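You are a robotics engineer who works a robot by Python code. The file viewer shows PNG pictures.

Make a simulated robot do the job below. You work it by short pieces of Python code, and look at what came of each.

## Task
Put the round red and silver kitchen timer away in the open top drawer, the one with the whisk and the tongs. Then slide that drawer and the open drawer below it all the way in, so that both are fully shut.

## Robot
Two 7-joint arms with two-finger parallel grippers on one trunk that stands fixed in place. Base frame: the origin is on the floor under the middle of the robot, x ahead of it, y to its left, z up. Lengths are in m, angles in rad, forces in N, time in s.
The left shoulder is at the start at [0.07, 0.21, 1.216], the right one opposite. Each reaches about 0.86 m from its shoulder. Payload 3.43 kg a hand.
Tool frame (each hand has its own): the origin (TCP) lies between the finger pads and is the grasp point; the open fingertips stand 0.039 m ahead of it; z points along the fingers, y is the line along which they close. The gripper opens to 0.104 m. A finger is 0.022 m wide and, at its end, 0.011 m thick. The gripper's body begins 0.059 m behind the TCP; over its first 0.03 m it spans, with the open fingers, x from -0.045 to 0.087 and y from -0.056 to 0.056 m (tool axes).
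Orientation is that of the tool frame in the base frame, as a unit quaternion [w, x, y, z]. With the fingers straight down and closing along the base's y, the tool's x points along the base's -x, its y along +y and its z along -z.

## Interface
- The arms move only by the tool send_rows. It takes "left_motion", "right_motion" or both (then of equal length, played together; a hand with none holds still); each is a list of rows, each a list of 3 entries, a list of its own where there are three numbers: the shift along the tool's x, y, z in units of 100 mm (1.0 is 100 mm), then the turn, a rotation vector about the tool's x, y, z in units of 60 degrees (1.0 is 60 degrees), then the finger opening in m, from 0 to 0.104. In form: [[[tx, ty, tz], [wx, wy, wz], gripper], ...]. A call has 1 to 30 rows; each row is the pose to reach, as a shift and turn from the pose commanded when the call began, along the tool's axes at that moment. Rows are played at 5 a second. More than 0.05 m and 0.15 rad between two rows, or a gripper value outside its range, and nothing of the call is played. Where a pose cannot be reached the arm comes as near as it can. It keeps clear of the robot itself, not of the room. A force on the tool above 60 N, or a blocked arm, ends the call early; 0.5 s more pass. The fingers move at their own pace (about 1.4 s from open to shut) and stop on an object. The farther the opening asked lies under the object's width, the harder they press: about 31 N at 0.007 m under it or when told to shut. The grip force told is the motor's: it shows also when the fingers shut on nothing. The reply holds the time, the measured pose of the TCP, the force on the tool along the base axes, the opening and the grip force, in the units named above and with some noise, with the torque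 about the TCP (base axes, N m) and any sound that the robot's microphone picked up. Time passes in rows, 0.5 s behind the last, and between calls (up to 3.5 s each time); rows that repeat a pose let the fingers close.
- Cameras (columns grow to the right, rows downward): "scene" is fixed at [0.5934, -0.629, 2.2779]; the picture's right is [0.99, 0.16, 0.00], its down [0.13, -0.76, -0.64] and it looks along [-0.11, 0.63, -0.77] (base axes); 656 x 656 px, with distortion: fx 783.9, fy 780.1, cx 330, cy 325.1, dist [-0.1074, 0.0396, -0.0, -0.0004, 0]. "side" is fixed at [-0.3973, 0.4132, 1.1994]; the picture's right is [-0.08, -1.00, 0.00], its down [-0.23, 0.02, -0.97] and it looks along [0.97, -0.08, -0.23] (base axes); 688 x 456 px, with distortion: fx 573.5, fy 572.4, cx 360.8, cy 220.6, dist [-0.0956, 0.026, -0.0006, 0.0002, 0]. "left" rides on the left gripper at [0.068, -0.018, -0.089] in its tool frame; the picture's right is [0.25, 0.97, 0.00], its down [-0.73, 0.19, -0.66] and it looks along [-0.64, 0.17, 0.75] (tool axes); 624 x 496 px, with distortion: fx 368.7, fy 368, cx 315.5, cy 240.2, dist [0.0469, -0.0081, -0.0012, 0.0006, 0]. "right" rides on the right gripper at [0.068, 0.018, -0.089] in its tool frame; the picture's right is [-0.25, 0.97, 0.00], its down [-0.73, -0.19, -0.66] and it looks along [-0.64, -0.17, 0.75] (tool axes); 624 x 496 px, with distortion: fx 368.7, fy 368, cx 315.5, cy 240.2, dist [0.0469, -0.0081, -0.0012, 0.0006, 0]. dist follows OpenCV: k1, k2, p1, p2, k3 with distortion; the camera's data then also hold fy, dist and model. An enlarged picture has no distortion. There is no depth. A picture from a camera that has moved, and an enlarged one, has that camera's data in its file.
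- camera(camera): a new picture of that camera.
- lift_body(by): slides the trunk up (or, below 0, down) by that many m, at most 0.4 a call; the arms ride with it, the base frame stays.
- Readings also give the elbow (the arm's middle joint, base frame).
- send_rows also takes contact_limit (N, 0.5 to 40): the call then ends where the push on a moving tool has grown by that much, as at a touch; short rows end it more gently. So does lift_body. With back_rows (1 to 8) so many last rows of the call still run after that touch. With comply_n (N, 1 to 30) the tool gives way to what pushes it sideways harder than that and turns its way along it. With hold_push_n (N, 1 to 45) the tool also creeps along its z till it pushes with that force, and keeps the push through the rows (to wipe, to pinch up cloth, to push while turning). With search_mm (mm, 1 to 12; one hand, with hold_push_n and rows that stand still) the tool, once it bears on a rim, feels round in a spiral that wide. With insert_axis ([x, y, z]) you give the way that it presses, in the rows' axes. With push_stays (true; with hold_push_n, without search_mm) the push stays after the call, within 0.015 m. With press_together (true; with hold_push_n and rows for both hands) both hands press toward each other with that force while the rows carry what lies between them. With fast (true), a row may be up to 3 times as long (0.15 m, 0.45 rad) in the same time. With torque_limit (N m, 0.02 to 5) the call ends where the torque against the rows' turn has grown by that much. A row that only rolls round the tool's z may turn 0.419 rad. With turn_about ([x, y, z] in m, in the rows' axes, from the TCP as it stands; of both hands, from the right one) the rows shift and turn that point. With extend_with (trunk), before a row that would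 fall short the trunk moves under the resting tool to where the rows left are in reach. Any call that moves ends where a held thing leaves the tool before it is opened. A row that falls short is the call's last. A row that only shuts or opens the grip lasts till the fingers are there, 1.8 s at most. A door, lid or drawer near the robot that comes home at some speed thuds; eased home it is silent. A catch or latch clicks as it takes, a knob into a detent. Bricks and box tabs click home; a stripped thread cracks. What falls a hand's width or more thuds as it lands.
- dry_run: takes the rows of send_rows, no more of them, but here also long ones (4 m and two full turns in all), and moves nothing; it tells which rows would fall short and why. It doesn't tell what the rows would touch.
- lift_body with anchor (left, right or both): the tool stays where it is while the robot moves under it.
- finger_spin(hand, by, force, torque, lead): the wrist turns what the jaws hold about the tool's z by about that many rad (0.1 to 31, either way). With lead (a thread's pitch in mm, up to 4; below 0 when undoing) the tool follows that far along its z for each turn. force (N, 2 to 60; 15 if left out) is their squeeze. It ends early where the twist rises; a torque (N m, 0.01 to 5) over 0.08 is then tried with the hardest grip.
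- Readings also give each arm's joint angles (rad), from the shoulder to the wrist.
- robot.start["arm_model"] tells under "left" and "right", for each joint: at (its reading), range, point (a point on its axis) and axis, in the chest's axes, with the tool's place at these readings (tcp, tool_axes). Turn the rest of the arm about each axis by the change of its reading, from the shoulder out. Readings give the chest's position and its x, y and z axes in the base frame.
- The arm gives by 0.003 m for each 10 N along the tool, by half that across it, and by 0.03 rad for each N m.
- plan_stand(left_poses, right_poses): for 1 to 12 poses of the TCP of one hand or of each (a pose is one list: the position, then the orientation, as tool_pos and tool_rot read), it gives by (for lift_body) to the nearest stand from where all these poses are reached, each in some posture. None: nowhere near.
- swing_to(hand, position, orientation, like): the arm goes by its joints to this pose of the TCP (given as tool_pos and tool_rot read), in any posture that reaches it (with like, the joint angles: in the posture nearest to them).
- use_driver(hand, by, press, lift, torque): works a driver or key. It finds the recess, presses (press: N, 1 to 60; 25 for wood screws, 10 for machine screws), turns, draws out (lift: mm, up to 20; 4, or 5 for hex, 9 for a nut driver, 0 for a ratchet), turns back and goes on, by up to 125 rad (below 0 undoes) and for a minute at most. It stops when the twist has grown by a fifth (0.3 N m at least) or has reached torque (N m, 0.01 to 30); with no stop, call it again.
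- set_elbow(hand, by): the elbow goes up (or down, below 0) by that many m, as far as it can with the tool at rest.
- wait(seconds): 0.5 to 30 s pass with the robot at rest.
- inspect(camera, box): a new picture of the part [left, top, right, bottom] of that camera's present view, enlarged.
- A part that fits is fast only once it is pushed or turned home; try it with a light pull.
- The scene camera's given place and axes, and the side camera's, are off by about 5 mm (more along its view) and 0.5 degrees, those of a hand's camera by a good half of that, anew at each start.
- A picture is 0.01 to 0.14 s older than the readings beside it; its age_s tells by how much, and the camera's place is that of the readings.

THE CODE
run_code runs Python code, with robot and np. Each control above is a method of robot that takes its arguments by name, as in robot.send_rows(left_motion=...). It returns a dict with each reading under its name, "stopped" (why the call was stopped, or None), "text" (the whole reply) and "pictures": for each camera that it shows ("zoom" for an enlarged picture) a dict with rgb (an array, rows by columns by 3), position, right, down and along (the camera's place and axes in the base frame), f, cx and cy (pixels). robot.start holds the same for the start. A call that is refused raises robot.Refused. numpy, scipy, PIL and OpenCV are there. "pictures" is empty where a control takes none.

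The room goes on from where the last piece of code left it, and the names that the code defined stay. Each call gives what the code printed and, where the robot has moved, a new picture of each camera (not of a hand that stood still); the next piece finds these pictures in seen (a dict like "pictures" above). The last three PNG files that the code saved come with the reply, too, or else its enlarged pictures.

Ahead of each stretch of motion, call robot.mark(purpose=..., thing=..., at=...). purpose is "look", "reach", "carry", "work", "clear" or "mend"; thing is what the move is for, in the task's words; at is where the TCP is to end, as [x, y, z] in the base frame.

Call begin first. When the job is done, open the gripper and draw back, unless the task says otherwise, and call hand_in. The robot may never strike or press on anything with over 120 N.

Request:
begin()

```text
The code runs in /workdir/runs/start0.
clock: 0.0
left_tool_pos: [0.3412, 0.4654, 1.2161]
left_tool_rot: [-0.001, 0.0, 1.0, 0.0]
left_contact_force: [-0.1, -0.2, -0.7]
left_torque: [-0.02, 0.01, 0.02]
left_grip_width: 0.1042
left_grip_force: 0.1
left_joint angles: [0.028, 2.407, 0.065, 1.868, -1.349, 0.815, 1.981]
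left_elbow: [0.0918, 0.4458, 1.4829]
right_tool_pos: [0.4815, 0.0806, 1.2292]
right_tool_rot: [0.001, 0.0, 1.0, -0.001]
right_contact_force: [0.1, -0.1, -0.1]
right_torque: [0.0, -0.07, 0.0]
right_grip_width: 0.1039
right_grip_force: 0.0
right_joint angles: [2.412, -0.255, -1.998, 1.082, -1.463, 1.009, 2.775]
right_elbow: [0.3037, -0.0908, 1.4569]
trunk travel left (down, up): [-0.711, 0.229]
chest position: [0.0036, 0.004, 1.2158]
chest axes: [[1.0, 0.0, -0.003], [0.0, 1.0, -0.0024], [0.003, 0.0024, 1.0]]
at 0 s; pictures: scene, right, left, side
```

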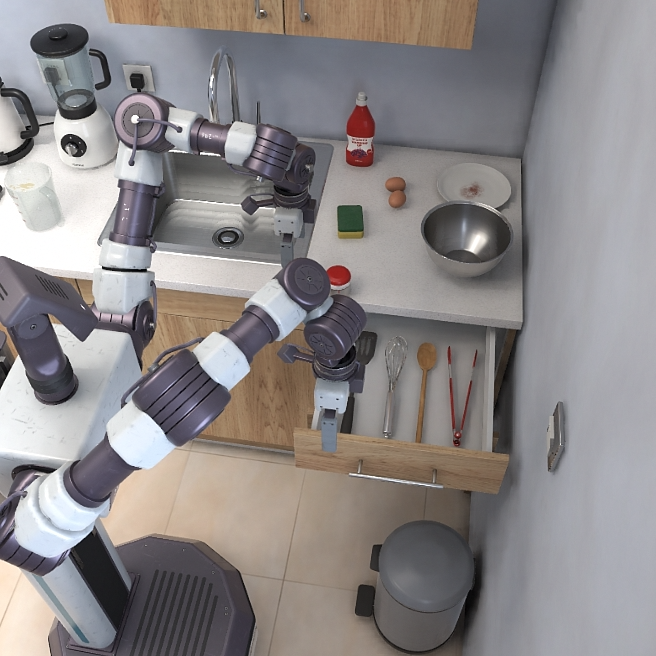

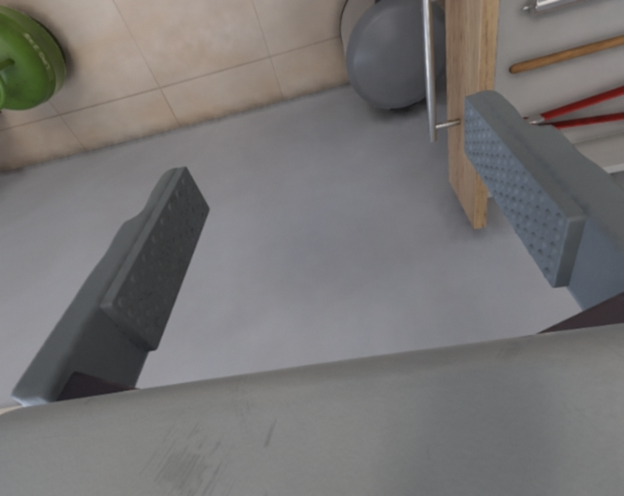

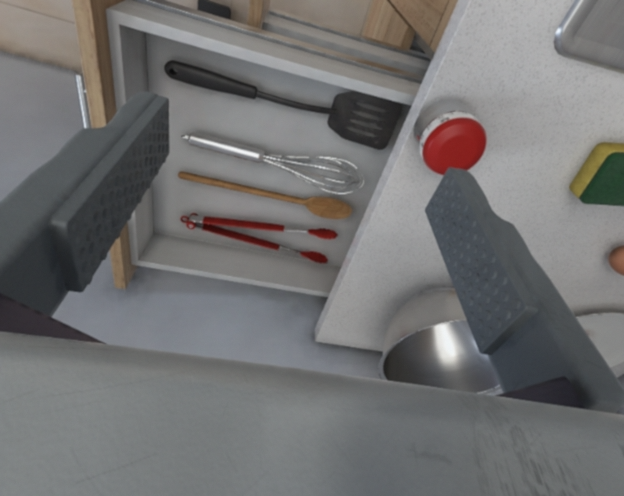

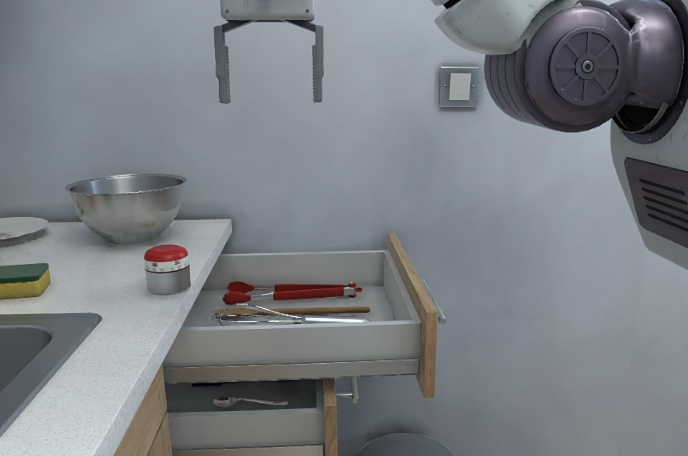

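```python
import cv2, json
from PIL import Image
S=robot.start
print(S.keys())
for k,v in S['pictures'].items():
    print(k,{a:(b if a!='rgb' else b.shape) for a,b in v.items()})
print(S['arm_model'])
z1=robot.inspect(camera='side',box=[100,200,460,456])
z2=robot.inspect(camera='scene',box=[270,240,550,520])
z3=robot.inspect(camera='left',box=[60,0,520,360])
for z in (z1,z2,z3):
    print({a:(b if a!='rgb' else b.shape) for a,b in z['pictures']['zoom'].items()})
```

```text
dict_keys(['stopped', 'text', 'clock', 'left_tool_pos', 'left_tool_rot', 'left_contact_force', 'left_torque', 'left_grip_width', 'left_grip_force', 'left_joint angles', 'left_elbow', 'right_tool_pos', 'right_tool_rot', 'right_contact_force', 'right_torque', 'right_grip_width', 'right_grip_force', 'right_joint angles', 'right_elbow', 'trunk travel left (down, up)', 'chest position', 'chest axes', 'pictures', 'arm_model'])
scene {'position': array([ 0.5934, -0.629 ,  2.2779]), 'right': array([0.9864, 0.1641, 0.    ]), 'down': array([ 0.1257, -0.7554, -0.6431]), 'along': array([-0.1055,  0.6344, -0.7658]), 'f': 783.9, 'cx': 330.0, 'cy': 325.1, 'fy': 780.1, 'dist': array([-0.1074,  0.0396, -0.    , -0.0004,  0.    ]), 'model': 'radial', 'age_s': 0.089, 'rgb': (656, 656, 3)}
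right {'position': array([0.4131, 0.0987, 1.3187]), 'right': array([ 2.531e-01,  9.674e-01, -8.000e-04]), 'down': array([ 0.729 , -0.1902,  0.6576]), 'along': array([ 0.636 , -0.167 , -0.7534]), 'f': 368.7, 'cx': 315.5, 'cy': 240.2, 'fy': 368.0, 'dist': array([ 0.0469, -0.0081, -0.0012,  0.0006,  0.    ]), 'model': 'radial', 'age_s': 0.034, 'rgb': (496, 624, 3)}
left {'position': array([0.2716, 0.4471, 1.3062]), 'right': array([-2.525e-01,  9.676e-01,  2.000e-04]), 'down': array([0.7296, 0.1902, 0.6569]), 'along': array([ 0.6355,  0.166 , -0.754 ]), 'f': 368.7, 'cx': 315.5, 'cy': 240.2, 'fy': 368.0, 'dist': array([ 0.0469, -0.0081, -0.0012,  0.0006,  0.    ]), 'model': 'radial', 'age_s': 0.038, 'rgb': (496, 624, 3)}
side {'position': array([-0.3973,  0.4132,  1.1994]), 'right': array([-0.0811, -0.9967,  0.    ]), 'down': array([-0.2309,  0.0188, -0.9728]), 'along': array([ 0.9696, -0.0789, -0.2316]), 'f': 573.5, 'cx': 360.8, 'cy': 220.6, 'fy': 572.4, 'dist': array([-0.0956,  0.026 , -0.0006,  0.0002,  0.    ]), 'model': 'radial', 'age_s': 0.071, 'rgb': (456, 688, 3)}
{'left': {'at': [0.02758, 2.40629, 0.06423, 1.86785, -1.34879, 0.81542, 1.9813], 'range': [[-1.15192, 2.96706], [-0.40143, 2.56563], [-2.56563, 2.56563], [0.03491, 2.51327], [-1.46608, 1.46608], [-2.00713, 2.00713], [-3.00197, 3.00197]], 'point': [[0.0664, 0.1359, 0.0008], [0.0664, 0.2066, 0.0009], [0.064, 0.2779, 0.0801], [0.0885, 0.4427, 0.267], [0.3107, 0.4078, 0.2563], [0.333, 0.4586, 0.2047], [0.3333, 0.4588, 0.1497]], 'axis': [[0.0, -1.0, -0.0024], [0.9995, -0.0001, 0.0305], [0.0226, -0.669, -0.7429], [0.0846, 0.7417, -0.6654], [-0.2699, -0.6257, -0.7318], [-0.917, 0.399, -0.0029], [-0.0049, -0.0039, 1.0]], 'slides': [False, False, False, False, False, False, False], 'tcp': [0.334, 0.4594, 0.0052], 'tool_axes':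 [[-1.0, -0.0001, -0.0049], [-0.0001, 1.0, 0.0039], [0.0049, 0.0039, -1.0]]}, 'right': {'at': [2.4117, -0.25429, -1.99823, 1.08141, -1.46293, 1.0081, 2.77455], 'range': [[-1.15192, 2.96706], [-0.40143, 2.56563], [-2.56563, 2.56563], [0.03491, 2.51327], [-1.46608, 1.46608], [-2.00713, 2.00713], [-3.00197, 3.00197]], 'point': [[0.0664, -0.1417, 0.0001], [0.0664, -0.2124, -0.0001], [0.1349, -0.1858, 0.0771], [0.2996, -0.097, 0.2435], [0.413, 0.097, 0.2576], [0.4731, 0.0742, 0.2175], [0.4734, 0.0744, 0.1625]], 'axis': [[0.0, -1.0, -0.0024], [0.7473, 0.0016, -0.6645], [0.6432, 0.2498, 0.7239], [-0.7493, 0.3999, 0.5278], [0.4936, -0.1941, 0.8478], [0.3583, 0.9336, 0.0051], [0.0052, 0.0035, -1.0]], 'slides': [False, False, False, False, False, False, False], 'tcp': [0.4741, 0.0749, 0.018], 'tool_axes': [[-1.0, -0.0006, -0.0052], [-0.0006, 1.0, 0.0035], [0.0052, 0.0035, -1.0]]}}
{'position': array([-0.3973,  0.4132,  1.1994]), 'right': array([-0.0811, -0.9967,  0.    ]), 'down': array([-0.2309,  0.0188, -0.9728]), 'along': array([ 0.9696, -0.0789, -0.2316]), 'f': 976.9, 'cx': 488.0, 'cy': 35.7, 'age_s': 0.071, 'rgb': (452, 688, 3)}
{'position': array([ 0.5934, -0.629 ,  2.2779]), 'right': array([0.9864, 0.1641, 0.    ]), 'down': array([ 0.1257, -0.7554, -0.6431]), 'along': array([-0.1055,  0.6344, -0.7658]), 'f': 1802.8, 'cx': 140.5, 'cy': 198.6, 'age_s': 0.089, 'rgb': (656, 656, 3)}
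{'position': array([0.2716, 0.4471, 1.3062]), 'right': array([-2.525e-01,  9.676e-01,  2.000e-04]), 'down': array([0.7296, 0.1902, 0.6569]), 'along': array([ 0.6355,  0.166 , -0.754 ]), 'f': 509.2, 'cx': 345.8, 'cy': 328.6, 'age_s': 0.038, 'rgb': (497, 624, 3)}
at 0 s; pictures: 002_zoom.png, 003_zoom.png, 004_zoom.png
```

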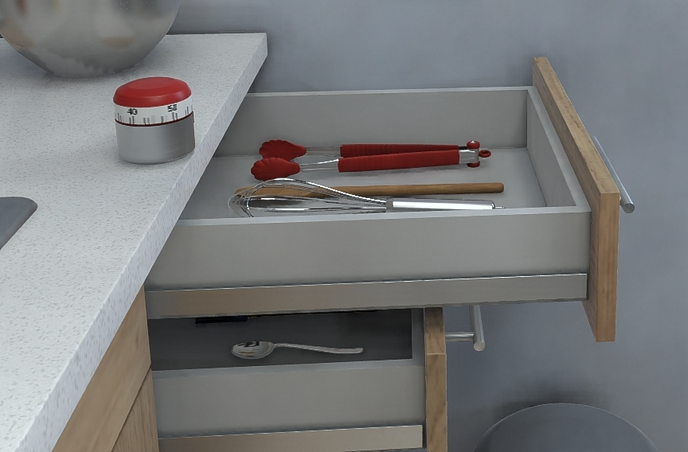

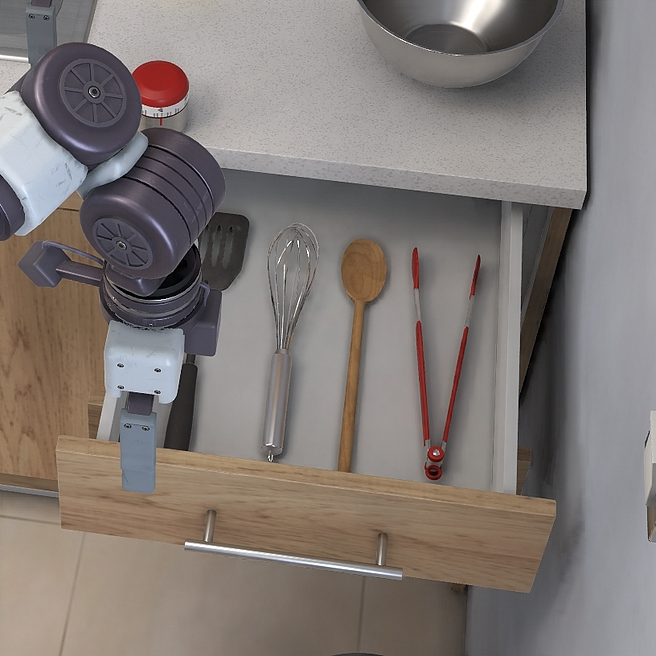

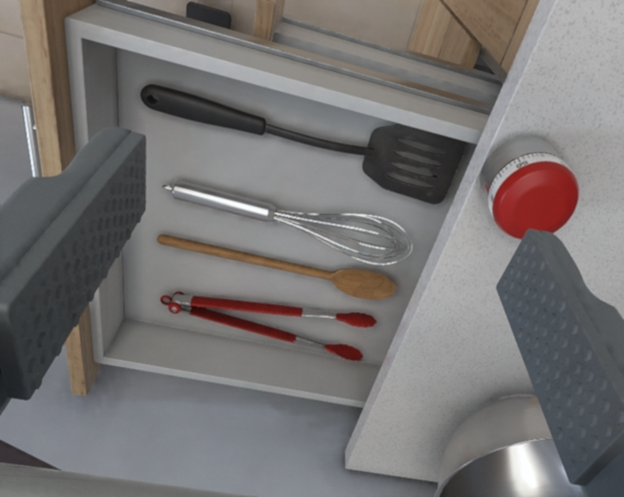

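```python
from scipy.spatial.transform import Rotation as Rot
def ray(c,uv):
    f=c['f'];fy=c.get('fy',f)
    K=np.array([[f,0,c['cx']],[0,fy,c['cy']],[0,0,1.]])
    d=np.array(c.get('dist',np.zeros(5)),float)
    p=cv2.undistortPoints(np.array([[uv]],float),K,d)[0,0]
    v=p[0]*np.array(c['right'])+p[1]*np.array(c['down'])+np.array(c['along'])
    return np.array(c['position']),v/np.linalg.norm(v)
def proj(c,P):
    P=np.atleast_2d(np.array(P,float))-c['position']
    Q=np.stack([P@c['right'],P@c['down'],P@c['along']],1)
    f=c['f'];fy=c.get('fy',f)
    K=np.array([[f,0,c['cx']],[0,fy,c['cy']],[0,0,1.]])
    d=np.array(c.get('dist',np.zeros(5)),float)
    return cv2.projectPoints(Q,np.zeros(3),np.zeros(3),K,d)[0][:,0]
def tri(*obs):
    A=np.zeros((3,3));b=np.zeros(3);R=[]
    for c,uv in obs:
        o,v=ray(c,uv);M=np.eye(3)-np.outer(v,v);A+=M;b+=M@o;R.append((o,M))
    P=np.linalg.solve(A,b)
    return P.round(4),[round(float(np.linalg.norm(M@(P-o))),4) for o,M in R]
def plane(c,uv,ax,val):
    o,v=ray(c,uv);return (o+v*(val-o[ax])/v[ax]).round(4)
Zs,Zc,Zl=[z['pictures']['zoom'] for z in (z1,z2,z3)]
P0=S['pictures']
print('timer top',tri((Zs,(152,86)),(Zc,(160,78)),(Zl,(538,199))))
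print('counter corner top',tri((Zs,(266,33)),(Zc,(586,191)),(Zl,(346,468))))
print('front far top outer',tri((Zs,(546,57)),(Zc,(556,515))))
print('front far top inner',tri((Zs,(535,57)),(Zc,(556,501)),(Zl,(85,396))))
print('front near top outer',tri((Zs,(619,192)),(Zc,(56,450))))
print('front near top inner',tri((Zs,(600,192)),(Zc,(58,436))))
print('front near bottom outer',tri((Zs,(615,341)),(Zc,(61,528))))
print('handle near',tri((Zs,(629,208)),(Zc,(186,545))))
print('handle far',tri((Zs,(592,138)),(Zc,(402,574))))
print('tong pivot',tri((Zs,(472,153)),(Zc,(435,456)),(Zl,(177,304))))
print('whisk end',tri((Zs,(500,207)),(Zc,(271,459)),(Zl,(166,187))))
print('spoon end',tri((Zs,(503,187)),(Zl,(159,239))))
print('spoon bowl',tri((Zc,(364,270)),(Zl,(365,283))))
print('inner far corner floor',tri((Zs,(526,148)),(Zl,(124,320))))
print('inner far corner top',tri((Zs,(528,90)),(Zl,(104,356))))
print('outer near corner top',tri((Zs,(590,211)),(Zl,(66,17))))
z4=robot.inspect(camera='side',box=[125,230,215,305])
z5=robot.inspect(camera='scene',box=[305,250,375,320])
z6=robot.inspect(camera='left',box=[400,85,510,190])
```

```text
timer top (array([0.4042, 0.6252, 0.966 ]), [0.0055, 0.0057, 0.0016])
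counter corner top (array([0.8423, 0.5951, 0.9104]), [0.0037, 0.0067, 0.0033])
front far top outer (array([0.824 , 0.2355, 0.8759]), [0.003, 0.003])
front far top inner (array([0.8246, 0.2503, 0.8764]), [0.0024, 0.0039, 0.0016])
front near top outer (array([0.3744, 0.2332, 0.8722]), [0.0051, 0.0051])
front near top inner (array([0.3735, 0.2491, 0.8725]), [0.006, 0.006])
front near bottom outer (array([0.3743, 0.2327, 0.7304]), [0.0046, 0.0046])
handle near (array([0.5012, 0.1943, 0.8019]), [0.0043, 0.0043])
handle far (array([0.6993, 0.195 , 0.8064]), [0.0044, 0.0044])
tong pivot (array([0.7235, 0.3386, 0.7844]), [0.003, 0.0038, 0.0017])
whisk end (array([0.567 , 0.3172, 0.777 ]), [0.0062, 0.0064, 0.0009])
spoon end (array([0.6377, 0.3116, 0.7752]), [0.0003, 0.0003])
spoon bowl (array([0.6373, 0.5661, 0.7703]), [0.0043, 0.0043])
inner far corner floor (array([0.7881, 0.2662, 0.7667]), [0.0014, 0.0014])
inner far corner top (array([0.7792, 0.2665, 0.847 ]), [0.0003, 0.0003])
outer near corner top (array([0.4018, 0.2564, 0.8468]), [0.0008, 0.0008])
at 0 s; pictures: 005_zoom.png, 006_zoom.png, 007_zoom.png
```

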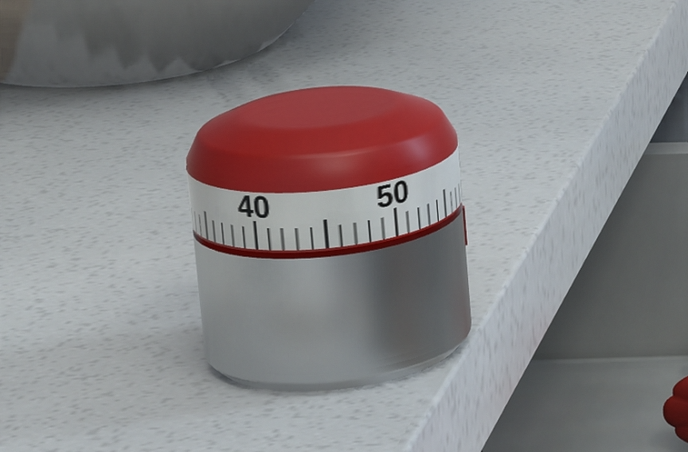

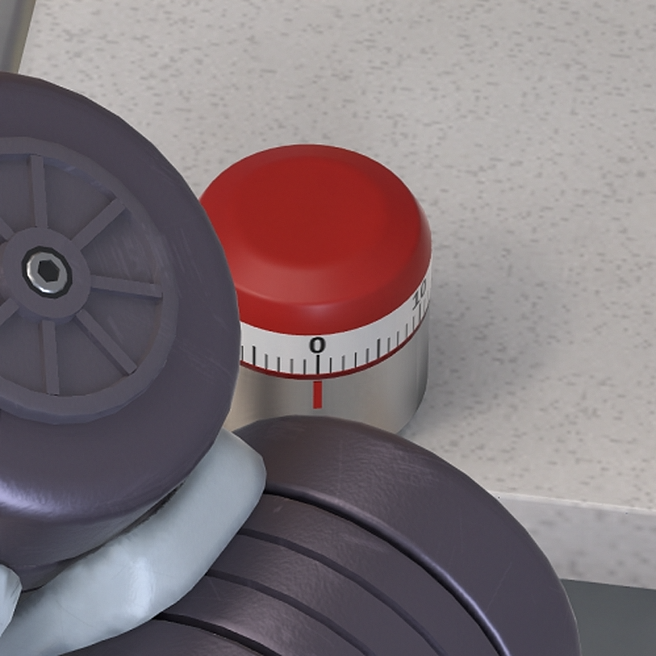

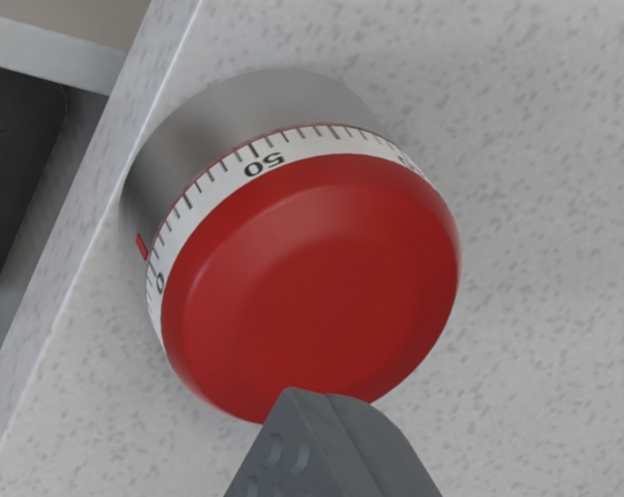

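```python
from scipy.optimize import least_squares
Ts,Tc,Tl=[z['pictures']['zoom'] for z in (z4,z5,z6)]
zr=robot.inspect(camera='right',box=[400,0,624,240]); Zr=zr['pictures']['zoom']
za=robot.inspect(camera='side',box=[200,10,340,115]); Zf=za['pictures']['zoom']
zb=robot.inspect(camera='side',box=[270,330,460,456]); Zd=zb['pictures']['zoom']
```

```text
at 0 s; pictures: 008_zoom.png, 009_zoom.png, 010_zoom.png
```

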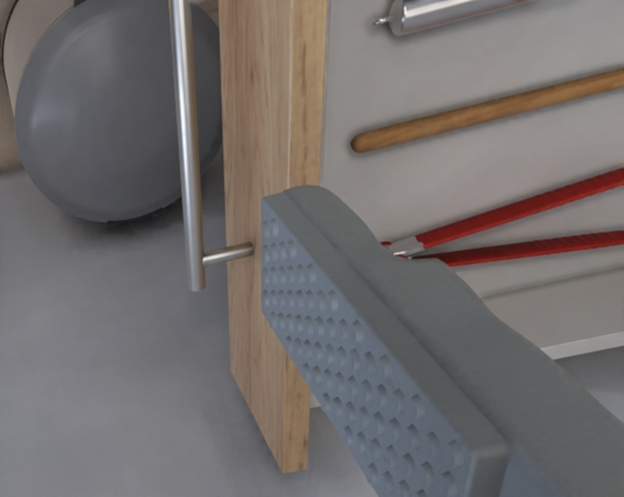

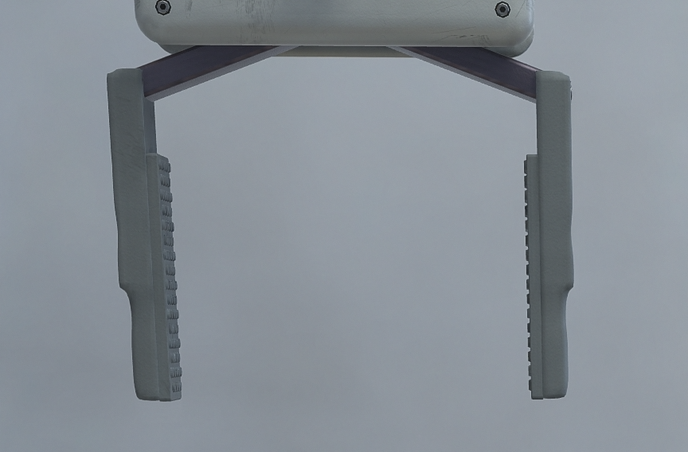

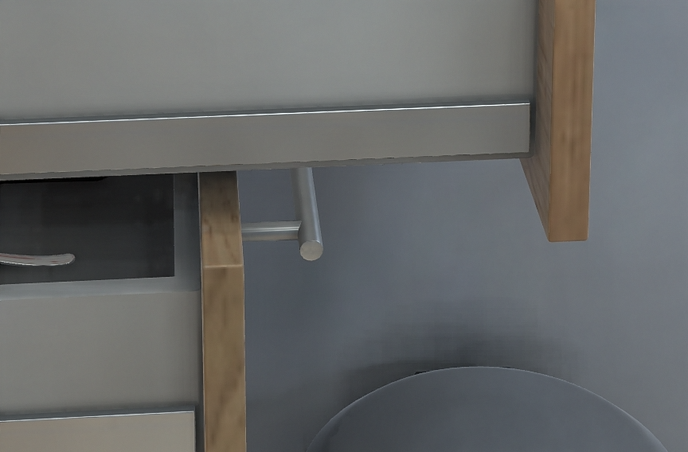

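```python
obs={
'timer':[('side',Ts,(323,107)),('scene',Tc,(308,210)),('left',Tl,(325,305))],
'cc':[('side',Zs,(266,33)),('scene',Zc,(586,191)),('left',Zl,(346,468))],
'ffto':[('side',Zs,(546,57)),('scene',Zc,(556,515)),('right',Zr,(283,473)),('left',Zl,(72,394))],
'ffti':[('side',Zs,(535,57)),('scene',Zc,(556,501)),('left',Zl,(85,396)),('right',Zr,(307,470))],
'ffbo':[('scene',Zc,(530,592)),('right',Zr,(231,372))],
'fnto':[('side',Zs,(619,192)),('scene',Zc,(56,450))],
'fnti':[('side',Zs,(600,192)),('scene',Zc,(58,436))],
'fnbo':[('side',Zd,(587,240)),('scene',Zc,(61,528))],
'hn':[('side',Zs,(629,208)),('scene',Zc,(186,545))],
'hf':[('side',Zs,(592,138)),('scene',Zc,(402,574)),('right',Zr,(197,288))],
'wend':[('side',Zs,(502,207)),('scene',Zc,(271,461)),('left',Zl,(164,187)),('right',Zr,(374,23))],
'send':[('side',Zs,(503,187)),('left',Zl,(158,239)),('right',Zr,(352,144))],
'sb':[('scene',Zc,(364,270)),('left',Zl,(365,283))],
'icf':[('side',Zs,(526,148)),('left',Zl,(124,320))],
'ict':[('side',Zs,(528,90)),('left',Zl,(104,356))],
'onc':[('side',Zs,(590,211)),('left',Zl,(66,17))],
}
known=[('side',Zf,(176,400),np.array([0.3412,0.4654+0.052,1.2161-0.039])),('side',Zf,(531,399),np.array([0.3412,0.4654-0.052,1.2161-0.039])),
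('scene',Zc,(138,491),np.array([0.4815,0.0806-0.063,1.2292-0.039]))]
cams=['side','scene','left','right']
def adj(c,p):
    R=Rot.from_rotvec(p[3:]).as_matrix();d=dict(c)
    d['position']=np.array(c['position'])+p[:3]
    for k in('right','down','along'):d[k]=R@np.array(c[k])
    return d
names=list(obs)
x0=np.concatenate([np.zeros(24)]+[tri(*[(c,uv) for _,c,uv in obs[n]])[0] for n in names])
def res(x):
    cp={n:x[6*i:6*i+6] for i,n in enumerate(cams)};r=[]
    for n in cams:
        s=1 if n in('side','scene') else .6
        r+=list(cp[n][:3]/(.005*s))+list(cp[n][3:]/(.0087*s))
    def one(cn,c,uv,P,sg):
        o,v=ray(adj(c,cp[cn]),uv);return list(np.cross(v,P-o)/sg)
    for i,n in enumerate(names):
        for cn,c,uv in obs[n]: r+=one(cn,c,uv,x[24+3*i:27+3*i],.0012)
    for cn,c,uv,P in known:r+=one(cn,c,uv,P,.0015)
    return np.array(r)
sol=least_squares(res,x0);x=sol.x
CP={n:x[6*i:6*i+6] for i,n in enumerate(cams)}
print(sol.cost,{k:v.round(4) for k,v in CP.items()})
for i,n in enumerate(names):print(n,x[24+3*i:27+3*i].round(4))
def ortho(c,z,xr,yr,s=2000):
    xs=np.arange(xr[0],xr[1],1/s);ys=np.arange(yr[1],yr[0],-1/s)
    X,Y=np.meshgrid(xs,ys);uv=proj(c,np.stack([X.ravel(),Y.ravel(),np.full(X.size,z)],1)).astype(np.float32)
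    im=cv2.remap(c['rgb'],uv[:,0].reshape(X.shape),uv[:,1].reshape(X.shape),cv2.INTER_LINEAR)
    for g in np.arange(np.ceil(xr[0]*20)/20,xr[1],.05):
        u=int((g-xr[0])*s);cv2.line(im,(u,0),(u,im.shape[0]),(0,255,255),1);cv2.putText(im,'%.2f'%g,(u+2,12),0,.4,(255,255,0))
    for g in np.arange(np.ceil(yr[0]*20)/20,yr[1],.05):
        v=int((yr[1]-g)*s);cv2.line(im,(0,v),(im.shape[1],v),(0,255,255),1);cv2.putText(im,'%.2f'%g,(2,v-2),0,.4,(255,255,0))
    return im
Image.fromarray(ortho(adj(Zl,CP['left']),.772,(.36,.84),(.22,.68))).save('o1.png')
Image.fromarray(ortho(adj(Zc,CP['scene']),.772,(.36,.84),(.22,.68))).save('o2.png')
sd=adj(Zd,CP['side'])
print('low front top outer',plane(sd,(243,266),0,.374),'inner',plane(sd,(202,267),0,.374),'handle',plane(sd,(311,250),0,.5))
ts=adj(Ts,CP['side'])
print([plane(ts,uv,0,x[24]) for uv in[(194,236),(463,205),(207,362),(471,335),(323,107)]])
```

```text
7.803080076565658 {'side': array([-0.0014, -0.0026, -0.0018, -0.0023, -0.0014,  0.0025]), 'scene': array([-0.003 , -0.001 , -0.0012,  0.0064,  0.0019, -0.0037]), 'left': array([ 0.0001,  0.001 ,  0.0004, -0.0007,  0.0029,  0.0006]), 'right': array([-0.0013, -0.0015, -0.0001, -0.0011,  0.0028, -0.0024])}
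timer [0.4032 0.6272 0.9719]
cc [0.8403 0.5975 0.9123]
ffto [0.8204 0.2385 0.8792]
ffti [0.8204 0.2537 0.8795]
ffbo [0.8202 0.2374 0.7412]
fnto [0.3703 0.237  0.8762]
fnti [0.3695 0.2529 0.8766]
fnbo [0.3698 0.2368 0.7358]
hn [0.4968 0.1982 0.8063]
hf [0.6949 0.1989 0.8103]
wend [0.5638 0.3176 0.7812]
send [0.6358 0.3112 0.7757]
sb [0.6333 0.5681 0.7788]
icf [0.7854 0.2667 0.7674]
ict [0.7769 0.2671 0.8474]
onc [0.4009 0.2559 0.8463]
low front top outer [0.374  0.386  0.7272] inner [0.374  0.4037 0.7275] handle [0.5    0.3477 0.6579]
[array([0.4032, 0.6601, 0.9399]), array([0.4032, 0.5959, 0.9463]), array([0.4032, 0.6597, 0.9076]), array([0.4032, 0.5961, 0.9129]), array([0.4032, 0.6272, 0.9717])]
at 0 s; pictures: o1.png, o2.png
```

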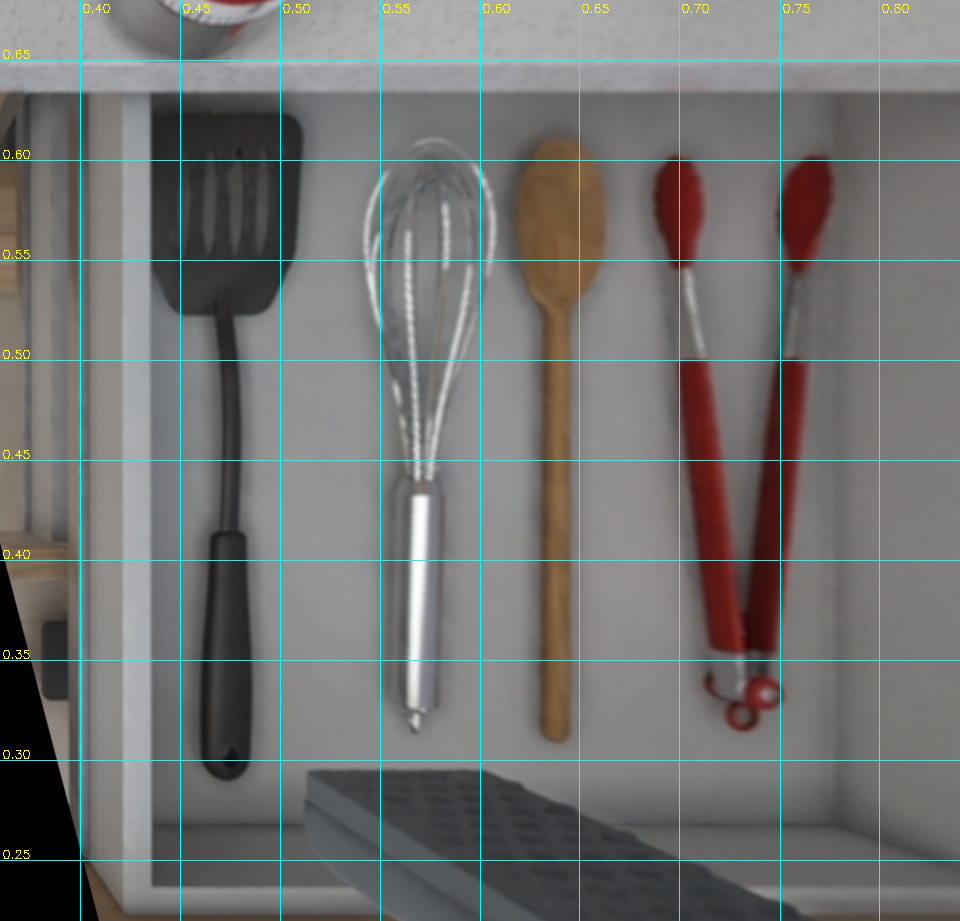

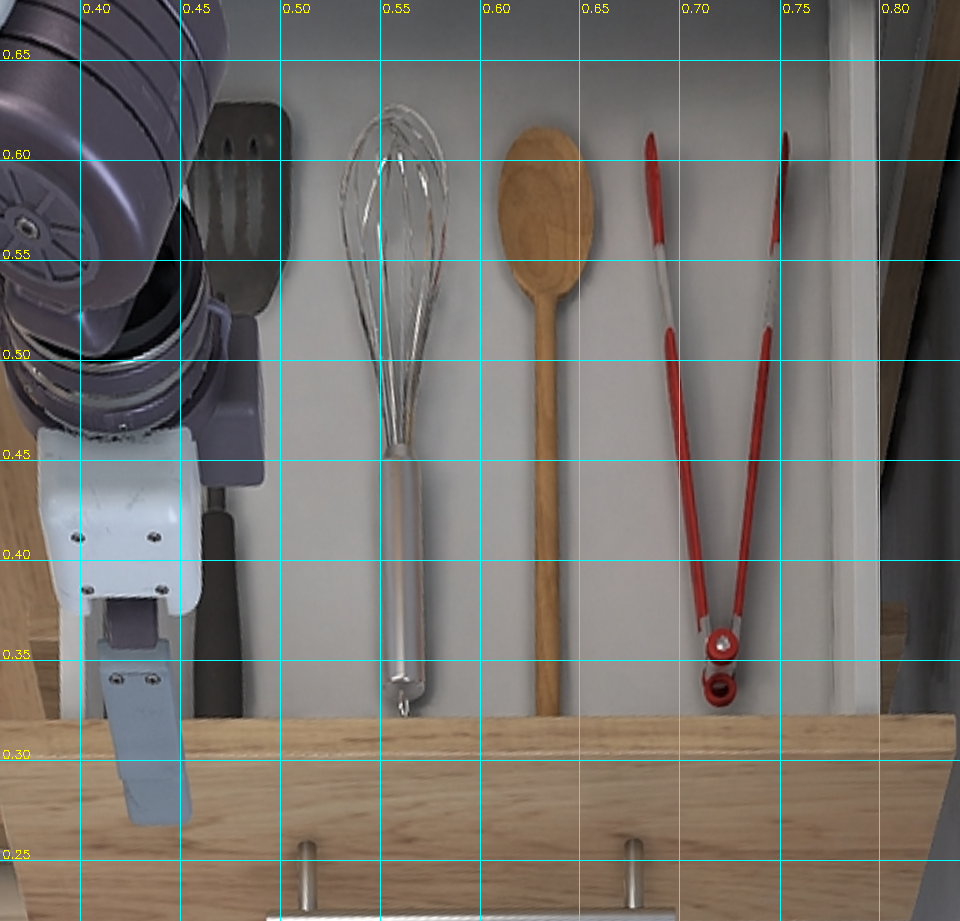

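```python
from scipy.spatial.transform import Slerp
from scipy.interpolate import PchipInterpolator
def q2R(q):return Rot.from_quat([q[1],q[2],q[3],q[0]])
def R2q(R):q=R.as_quat();return [q[3],q[0],q[1],q[2]]
RD=q2R([0,0,1,0])
def mkrows(p0,R0,poses):
    return [[(R0.inv().apply(np.array(p)-p0)/.1).tolist(),((R0.inv()*R).as_rotvec()/(np.pi/3)).tolist(),float(g)] for p,R,g in poses]
def path(p0,R0,g0,wps,step=.035,astep=.11,nmin=3):
    P=np.array([p0]+[w[0] for w in wps],float);Rs=[R0]+[w[1] for w in wps];G=[g0]+[w[2] for w in wps]
    V=np.array([(r*R0.inv()).as_rotvec() for r in Rs])
    d=[max(np.linalg.norm(P[i+1]-P[i])/step,(Rs[i].inv()*Rs[i+1]).magnitude()/astep,1e-3) for i in range(len(wps))]
    t=np.r_[0,np.cumsum(d)];n=max(nmin,int(np.ceil(t[-1]))+2)
    w=np.ones(n);w[0]=w[-1]=.35
    if n>4:w[1]=w[-2]=.75
    s=np.cumsum(w)/w.sum()*t[-1]
    fp=PchipInterpolator(t,P);fv=PchipInterpolator(t,V)
    return [(fp(u),Rot.from_rotvec(fv(u))*R0,float(np.interp(u,t,G))) for u in s]
def tilt(a,yaw=0):return Rot.from_euler('z',yaw,degrees=True)*Rot.from_euler('x',a,degrees=True)*RD
pL=np.array(S['left_tool_pos']);RL=q2R(S['left_tool_rot'])
sa=adj(Zs,CP['side'])
print('cabinet front',plane(sa,(145,290),0,.368),plane(sa,(151,370),0,.368),plane(sa,(158,450),0,.368),'counter underside',plane(sa,(267,55),0,.84))
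for a,yaw in((35,0),(45,0),(45,-25),(60,-30)):
    T=tilt(a,yaw)
    ps=[((.403,.628,1.06),RD,.09),((.403,.628,.98),RD,.09),((.403,.628,1.03),RD,.064),((.514,.447,1.0),RD,.064),((.514,.447,.84),RD,.064),((.514,.447,.98),RD,.08),((.53,.2,.98),tilt(a*.7,yaw*.7),.03),((.55,.12,.86),T,0),((.55,.3,.86),T,0),((.55,.53,.86),T,0),((.55,.28,.84),T,0),((.55,.27,.71),T,0),((.55,.53,.71),T,0)]
    r=robot.dry_run(left_motion=mkrows(pL,RL,ps));print(a,yaw,r['text'])
```

```text
cabinet front [0.368  0.6372 0.8018] [0.368  0.6379 0.727 ] [0.368  0.6379 0.649 ] counter underside [0.84   0.5981 0.883 ]
35 0 left hand would fall short: row 5, 7, 8, 9, 10, 11, 12, 13 (row 5: joint 1, 2 at its end (1 is at the shoulder); short by 0.016 m and 0.0 rad; another posture of the arm reaches the last pose; with extend_with the robot looks for a place from which the rows are in reach)
45 0 left hand would fall short: row 5, 7, 8, 9, 10, 11, 12, 13 (row 5: joint 1, 2 at its end (1 is at the shoulder); short by 0.016 m and 0.0 rad; another posture of the arm reaches the last pose; with extend_with the robot looks for a place from which the rows are in reach)
45 -25 left hand would fall short: row 5, 7, 8, 9, 10, 11, 12, 13 (row 5: joint 1, 2 at its end (1 is at the shoulder); short by 0.016 m and 0.0 rad; another posture of the arm reaches the last pose; with extend_with the robot looks for a place from which the rows are in reach)
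60 -30 left hand would fall short: row 5, 7, 8, 9, 10, 11, 12, 13 (row 5: joint 1, 2 at its end (1 is at the shoulder); short by 0.016 m and 0.0 rad; another posture of the arm reaches the last pose; with extend_with the robot looks for a place from which the rows are in reach)
at 0 s; pictures: scene, side
```

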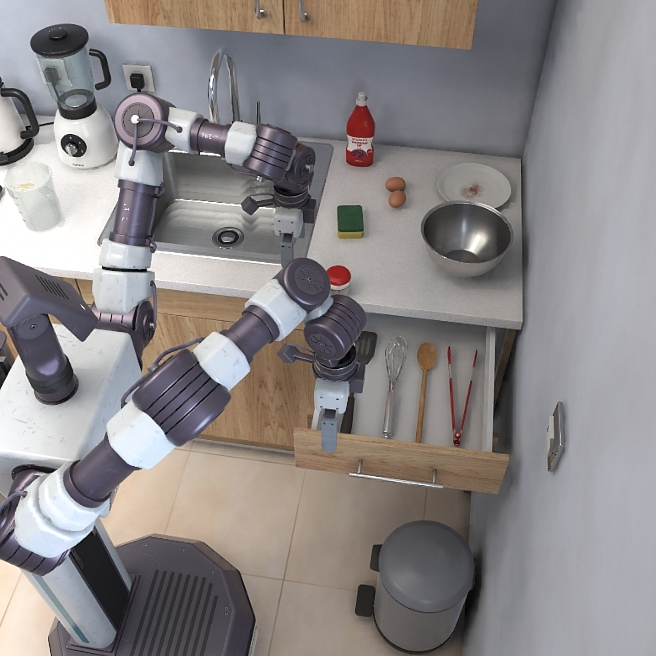

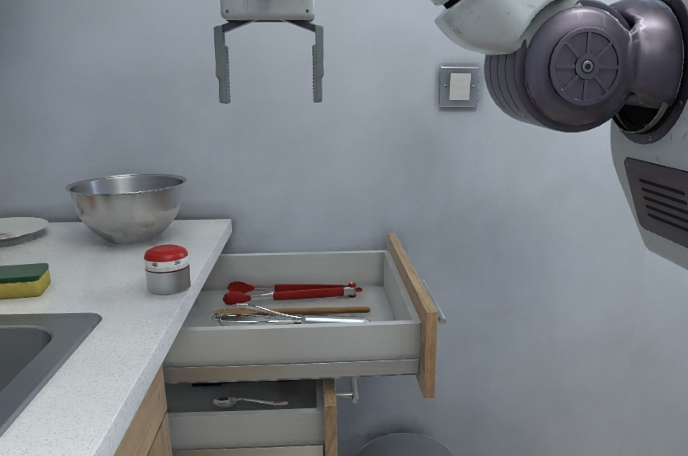

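```python
AM=S['arm_model']
CH=np.array(S['chest position']);CA=np.array(S['chest axes']).T
def rodr(a,t):
    K=np.array([[0,-a[2],a[1]],[a[2],0,-a[0]],[-a[1],a[0],0]]);return np.eye(3)+np.sin(t)*K+(1-np.cos(t))*K@K
def fk(h,q,dz=0):
    m=AM[h];R=CA.copy();t=CH+[0,0,dz];pts=[];axs=[]
    for i in range(7):
        a=np.array(m['axis'][i]);a/=np.linalg.norm(a);p=np.array(m['point'][i])
        pts.append(R@p+t);axs.append(R@a)
        Ri=rodr(a,q[i]-m['at'][i]);t=t+R@(p-Ri@p);R=R@Ri
    return R@np.array(m['tcp'])+t,R@np.array(m['tool_axes']).T,np.array(pts),np.array(axs)
def ik(h,p,R,q0,dz=0,it=60):
    rg=np.array(AM[h]['range']);q=np.array(q0,float);Rm=R.as_matrix()
    for _ in range(it):
        pp,RR,pts,axs=fk(h,q,dz)
        e=np.r_[np.array(p)-pp,.3*Rot.from_matrix(Rm@RR.T).as_rotvec()]
        if np.linalg.norm(e)<3e-4:break
        J=np.vstack([np.cross(axs,pp-pts).T,.3*axs.T]);w=np.ones(7)
        for _ in range(3):
            Jw=J*w;dq=Jw.T@np.linalg.solve(Jw@Jw.T+1e-4*np.eye(6),e)
            bad=((q<=rg[:,0]+.021)&(dq<0))|((q>=rg[:,1]-.021)&(dq>0))
            if not bad.any():break
            w[bad]=0
        q=np.clip(q+dq*min(1,.3/max(abs(dq).max(),1e-9)),rg[:,0]+.02,rg[:,1]-.02)
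    return q,np.linalg.norm(e)
qL=np.array(S['left_joint angles']);qR=np.array(S['right_joint angles'])
np.set_printoptions(precision=3,suppress=True,linewidth=170)
print(fk('left',qL)[0],fk('left',qL)[2]);print(fk('right',qR)[2])
rng=np.random.default_rng(0);rg=np.array(AM['left']['range'])
for name,p,R in [('grasp',(.403,.628,.98),RD),('place',(.514,.447,.84),RD),('p1s',(.55,.13,.86),tilt(45)),('p1e',(.55,.53,.86),tilt(45)),('p2s',(.55,.28,.71),tilt(45)),('p2e',(.55,.53,.71),tilt(45))]:
  for dz in(0,-.2):
    sols=[]
    for k in range(40):
        q,e=ik('left',p,R,rng.uniform(rg[:,0],rg[:,1]),dz)
        if e<1e-3:sols.append((min((q-rg[:,0]).min(),(rg[:,1]-q).min()),q))
    sols.sort(key=lambda s:-s[0]);print(name,dz,len(sols))
    for m,q in sols[:4]:print('   ',round(m,2),q,fk('left',q,dz)[2][3])
```

```text
[0.338 0.463 1.219] [[0.07  0.14  1.216]
 [0.07  0.211 1.216]
 [0.068 0.282 1.295]
 [0.093 0.447 1.482]
 [0.315 0.412 1.471]
 [0.337 0.463 1.419]
 [0.337 0.463 1.364]]
[[ 0.07  -0.138  1.216]
 [ 0.07  -0.208  1.216]
 [ 0.139 -0.182  1.293]
 [ 0.304 -0.092  1.459]
 [ 0.417  0.102  1.472]
 [ 0.477  0.079  1.432]
 [ 0.477  0.079  1.377]]
grasp 0 17
    0.38 [-0.707  2.042  0.165  1.284 -1.085  0.502  1.62 ] [0.2   0.525 1.323]
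    0.37 [-0.71   2.038  0.177  1.281 -1.095  0.497  1.615] [0.2   0.525 1.322]
    0.36 [-0.714  2.033  0.191  1.278 -1.107  0.491  1.608] [0.199 0.526 1.32 ]
    0.35 [2.148 0.558 2.183 1.37  0.704 0.639 2.647] [0.321 0.42  1.359]
grasp -0.2 18
    0.38 [2.585 0.484 2.159 1.258 0.549 1.135 2.605] [0.244 0.398 1.264]
    0.27 [2.648 0.501 2.3   1.297 0.178 1.154 2.36 ] [0.23  0.401 1.271]
    0.11 [-0.52   2.384 -0.085  0.999 -1.361  0.971  1.304] [0.223 0.456 1.223]
    0.1 [-0.521  2.383 -0.081  0.997 -1.365  0.968  1.301] [0.224 0.457 1.223]
place 0 10
    0.1 [ 1.434  0.022  1.742  1.204  1.365 -0.068 -2.802] [0.42  0.248 1.163]
    0.05 [ 1.273  0.939 -1.42   1.184 -1.42  -0.127  1.793] [0.295 0.48  1.152]
    0.04 [ 1.394  0.018  1.661  1.181  1.423 -0.131 -2.768] [0.419 0.247 1.151]
    0.04 [ 1.389  0.018  1.649  1.179  1.431 -0.14  -2.764] [0.418 0.247 1.15 ]
place -0.2 19
    0.22 [-0.848  2.347  0.535  1.462 -1.15   0.528  2.094] [0.282 0.453 1.168]
    0.2 [-0.826  2.37   0.473  1.474 -1.094  0.553  2.12 ] [0.282 0.448 1.175]
    0.18 [-0.808  2.39   0.419  1.485 -1.042  0.574  2.144] [0.283 0.444 1.181]
    0.14 [ 2.201  0.859 -2.387  1.417 -1.325  0.438  2.018] [0.283 0.466 1.144]
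p1s 0 0
p1s -0.2 0
p1e 0 16
    0.24 [ 0.585  0.666 -0.434  1.318 -0.05  -1.768  0.089] [0.251 0.42  0.992]
    0.24 [ 0.583  0.662 -0.411  1.317 -0.117 -1.768  0.137] [0.252 0.42  0.991]
    0.24 [ 0.599  0.679 -0.532  1.312  0.225 -1.769 -0.106] [0.253 0.422 0.994]
    0.24 [ 0.597  0.636 -0.299  1.285 -0.494 -1.772  0.409] [0.258 0.414 0.992]
p1e -0.2 6
    0.03 [ 1.993 -0.177  2.241  1.544  0.117  0.449  2.967] [0.4   0.172 1.144]
    0.03 [ 1.329 -0.136  0.882  1.327  1.434 -0.04  -2.631] [0.419 0.186 0.95 ]
    0.03 [ 2.106 -0.055  2.537  1.54  -0.244  0.44   2.776] [0.389 0.208 1.176]
    0.02 [ 1.323 -0.131  0.867  1.323  1.445 -0.051 -2.627] [0.419 0.187 0.948]
p2s 0 12
    0.29 [ 0.722  0.199 -0.768  0.832 -0.75  -1.716  1.189] [0.319 0.26  0.966]
    0.26 [ 0.655  0.23  -0.97   0.962  0.217 -1.75   0.401] [0.298 0.267 0.948]
    0.26 [ 0.653  0.236 -0.92   0.972  0.029 -1.752  0.549] [0.298 0.27  0.949]
    0.26 [ 0.654  0.236 -0.914  0.972  0.007 -1.752  0.567] [0.298 0.27  0.949]
p2s -0.2 4
    0.03 [ 1.748  0.022 -2.531  1.323 -1.438  0.146  2.754] [0.424 0.201 1.054]
    0.02 [ 1.745  0.026 -2.521  1.321 -1.446  0.139  2.75 ] [0.424 0.202 1.053]
    0.02 [ 1.745  0.026 -2.521  1.321 -1.446  0.139  2.75 ] [0.424 0.202 1.053]
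    0.02 [ 1.745  0.026 -2.521  1.32  -1.446  0.139  2.75 ] [0.424 0.202 1.053]
p2e 0 17
    0.68 [ 0.664  0.547 -0.711  0.766 -0.194 -1.327  0.463] [0.281 0.379 0.983]
    0.68 [ 0.662  0.546 -0.709  0.766 -0.184 -1.327  0.454] [0.281 0.378 0.983]
    0.6 [ 0.626  0.369 -0.481  0.635  0.621 -1.201 -0.395] [0.289 0.326 0.959]
    0.52 [ 0.651  0.313 -0.384  0.559  0.743 -1.108 -0.557] [0.299 0.309 0.961]
p2e -0.2 17
    0.16 [ 1.32  -0.238  1.521  1.333  0.818  0.161 -2.625] [0.412 0.156 0.93 ]
    0.13 [ 0.617  0.686 -0.383  1.414 -0.051 -1.878  0.013] [0.256 0.427 0.802]
    0.13 [ 0.628  0.705 -0.453  1.413  0.102 -1.879 -0.085] [0.256 0.431 0.806]
    0.13 [ 0.649  0.722 -0.539  1.405  0.278 -1.882 -0.199] [0.258 0.434 0.811]
at 0 s; pictures: none, as the robot has not moved
```

```python
import time
def ikm(p,R,q0,dz,it=40):
    q=np.array(q0,float);Rm=R.as_matrix()
    for k in range(it):
        pp,RR,pts,axs=fk('left',q,dz)
        e=np.r_[np.array(p)-pp,.3*Rot.from_matrix(Rm@RR.T).as_rotvec()]
        J=np.vstack([np.cross(axs,pp-pts).T,.3*axs.T])
        Jp=J.T@np.linalg.inv(J@J.T+1e-4*np.eye(6))
        n=np.linalg.svd(J)[2][-1]
        a=np.exp(-(q-rg[:,0])*8);b=np.exp(-(rg[:,1]-q)*8)
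        s=np.clip((n@(a-b))/(8*(n*n)@(a+b)+1e-9),-.15,.15)*(k<it-3)
        dq=Jp@e+n*s
        q=q+dq*min(1,.3/max(abs(dq).max(),1e-9))
        if abs(dq).max()<3e-3:break
    m=min((q-rg[:,0]).min(),(rg[:,1]-q).min())
    return q,(m if np.linalg.norm(e)<2e-3 else -9)
def ori(a,b=0,r=0):return Rot.from_euler('x',a,degrees=True)*Rot.from_euler('y',-b,degrees=True)*RD*Rot.from_euler('z',r,degrees=True)
t0=time.time();out=[]
for dz in(-.1,-.15,-.2,-.25,-.3,-.35,-.4,-.45):
    qg,mg=ikm((.403,.628,.98),RD,qL,dz);ql,ml=ikm((.403,.628,1.03),RD,qg,dz);qp,mp=ikm((.514,.447,.84),RD,qg,dz)
    print(dz,round(mg,2),round(ml,2),round(mp,2))
    for a in(20,30,40):
      for b in(-15,0,15,30,45):
        T=ori(a,b);zt=T.apply([0,0,1]);q=qp;ms=[]
        for tip in((.56,.17,.808),(.56,.58,.808),(.56,.32,.66),(.56,.58,.66)):
            q,m=ikm(np.array(tip)-.065*zt,T,q if not ms or ms[-1]>-1 else qp,dz);ms.append(m)
        out.append((dz,a,b,np.array(ms),q))
print(time.time()-t0)
for o in out:
    if min(o[3][:2])>0 or min(o[3][2:])>0:print(*o)
```

```text
-0.1 0.31 0.23 0.14
-0.15 0.23 0.13 0.21
-0.2 0.13 0.02 0.2
-0.25 0.02 -0.07 0.15
-0.3 -0.07 -0.09 0.08
-0.35 -0.09 0.04 -0.02
-0.4 0.04 -9 -0.15
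-0.45 -9 -9 -0.31
3.432020902633667
-0.25 20 30 [-0.292  0.463  0.019  0.383] [-0.769  2.069  0.199  1.717 -0.577 -0.271  1.958]
-0.3 20 30 [-0.288  0.401  0.051  0.518] [-0.634  2.03   0.267  1.733 -0.759 -0.225  1.929]
-0.35 20 30 [-0.293  0.334  0.063  0.516] [-0.511  2.05   0.281  1.728 -0.875 -0.15   1.926]
-0.4 20 30 [-0.312  0.262  0.06   0.462] [-0.408  2.104  0.271  1.701 -0.946 -0.053  1.926]
-0.4 20 45 [-0.235  0.469  0.035  0.635] [-0.024  1.87  -0.041  1.878 -0.754 -0.269  1.749]
-0.45 20 30 [-0.347  0.18   0.045  0.399] [-0.336  2.167  0.277  1.649 -1.005  0.052  1.909]
-0.45 20 45 [-0.234  0.396  0.107  0.613] [ 0.008  1.953  0.013  1.85  -0.82  -0.168  1.795]
at 0 s; pictures: none, as the robot has not moved
```

```python
for dz in(-.12,-.2,-.3):
    qg,mg=ikm((.403,.628,.98),RD,qL,dz);qp,mp=ikm((.514,.447,.84),RD,qg,dz)
    for tip,As in(((.55,.16,.795),(-20,-10,0,10)),((.55,.575,.795),(20,30,40)),((.55,.31,.645),(0,10,20,30)),((.55,.575,.645),(20,30,40,50))):
        print('dz',dz,tip)
        for a in As:
            row=[]
            for b in(0,10,20,30,40,50):
                T=ori(a,b);q,m=ikm(np.array(tip)-.065*T.apply([0,0,1]),T,qp,dz);row.append(m)
            print('   a',a,np.array(row))
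```

```text
dz -0.12 (0.55, 0.16, 0.795)
   a -20 [-0.001  0.075  0.103  0.105  0.072 -0.024]
   a -10 [-0.085 -0.009  0.036 -0.015 -0.088 -0.179]
   a 0 [-0.192 -0.12  -0.08  -0.16  -0.351 -0.781]
   a 10 [-0.318 -0.248 -0.214 -0.271 -0.523 -0.99 ]
dz -0.12 (0.55, 0.575, 0.795)
   a 20 [0.059 0.196 0.315 0.431 0.567 0.635]
   a 30 [0.02  0.139 0.239 0.333 0.449 0.577]
   a 40 [-0.046  0.055  0.135  0.209  0.289  0.349]
dz -0.12 (0.55, 0.31, 0.645)
   a 0 [-0.174 -0.123 -0.106 -0.128 -0.201 -0.356]
   a 10 [-0.221 -0.175 -0.16  -0.179 -0.231 -0.342]
   a 20 [-0.293 -0.25  -0.241 -0.263 -0.315 -0.382]
   a 30 [-0.39  -0.344 -0.338 -0.366 -0.436 -0.598]
dz -0.12 (0.55, 0.575, 0.645)
   a 20 [-0.265 -0.177 -0.119 -0.116 -0.179 -0.333]
   a 30 [-0.307 -0.218 -0.183 -0.175 -0.229 -0.368]
   a 40 [-0.382 -0.305 -0.275 -0.265 -0.303 -0.419]
   a 50 [-0.491 -0.415 -9.    -0.385 -0.4   -0.472]
dz -0.2 (0.55, 0.16, 0.795)
   a -20 [ 0.032  0.131  0.103  0.029 -0.028 -0.013]
   a -10 [-0.07   0.024  0.042 -0.077 -0.215 -0.348]
   a 0 [-0.192 -0.102 -0.046 -0.172 -0.373 -0.633]
   a 10 [-0.329 -0.242 -0.194 -0.242 -0.476 -0.808]
dz -0.2 (0.55, 0.575, 0.795)
   a 20 [0.077 0.241 0.386 0.538 0.627 0.583]
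   a 30 [0.051 0.192 0.326 0.476 0.544 0.5  ]
   a 40 [-0.001  0.121  0.241  0.385  0.482  0.446]
dz -0.2 (0.55, 0.31, 0.645)
   a 0 [-0.03   0.035  0.072  0.078  0.042 -0.093]
   a 10 [-0.103 -0.03  -0.002 -0.002 -0.029 -0.101]
   a 20 [-0.201 -0.131 -0.094 -0.106 -0.152 -0.25 ]
   a 30 [-0.312 -0.248 -0.214 -0.218 -0.37  -0.875]
dz -0.2 (0.55, 0.575, 0.645)
   a 20 [-0.071  0.045  0.126  0.196  0.207  0.144]
   a 30 [-0.115 -0.014  0.059  0.113  0.122  0.029]
   a 40 [-0.188 -0.101 -0.043  0.     0.006 -0.08 ]
   a 50 [-0.286 -0.21  -0.166 -0.142 -0.118 -0.19 ]
dz -0.3 (0.55, 0.16, 0.795)
   a -20 [-0.009  0.121  0.099 -0.025 -0.159 -0.227]
   a -10 [-0.135 -0.007  0.079 -0.067 -0.23  -0.363]
   a 0 [-0.269 -0.144 -0.062 -0.101 -0.284 -0.476]
   a 10 [-0.406 -0.284 -0.208 -0.166 -0.317 -0.555]
dz -0.3 (0.55, 0.575, 0.795)
   a 20 [-0.045  0.139  0.284  0.42   0.56   0.567]
   a 30 [-0.036  0.112  0.243  0.376  0.527  0.484]
   a 40 [-0.061  0.065  0.184  0.314  0.476  0.413]
dz -0.3 (0.55, 0.31, 0.645)
   a 0 [0.034 0.143 0.229 0.287 0.238 0.16 ]
   a 10 [-0.057  0.042  0.116  0.168  0.161  0.132]
   a 20 [-0.164 -0.076 -0.015  0.02  -0.109 -0.308]
   a 30 [-0.28  -0.205 -0.156 -0.137 -0.354 -0.785]
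dz -0.3 (0.55, 0.575, 0.645)
   a 20 [0.093 0.252 0.383 0.517 0.646 0.622]
   a 30 [0.058 0.196 0.31  0.419 0.553 0.54 ]
   a 40 [-0.002  0.118  0.208  0.294  0.417  0.508]
   a 50 [-0.081  0.019  0.088  0.148  0.247  0.341]
at 0 s; pictures: none, as the robot has not moved
```

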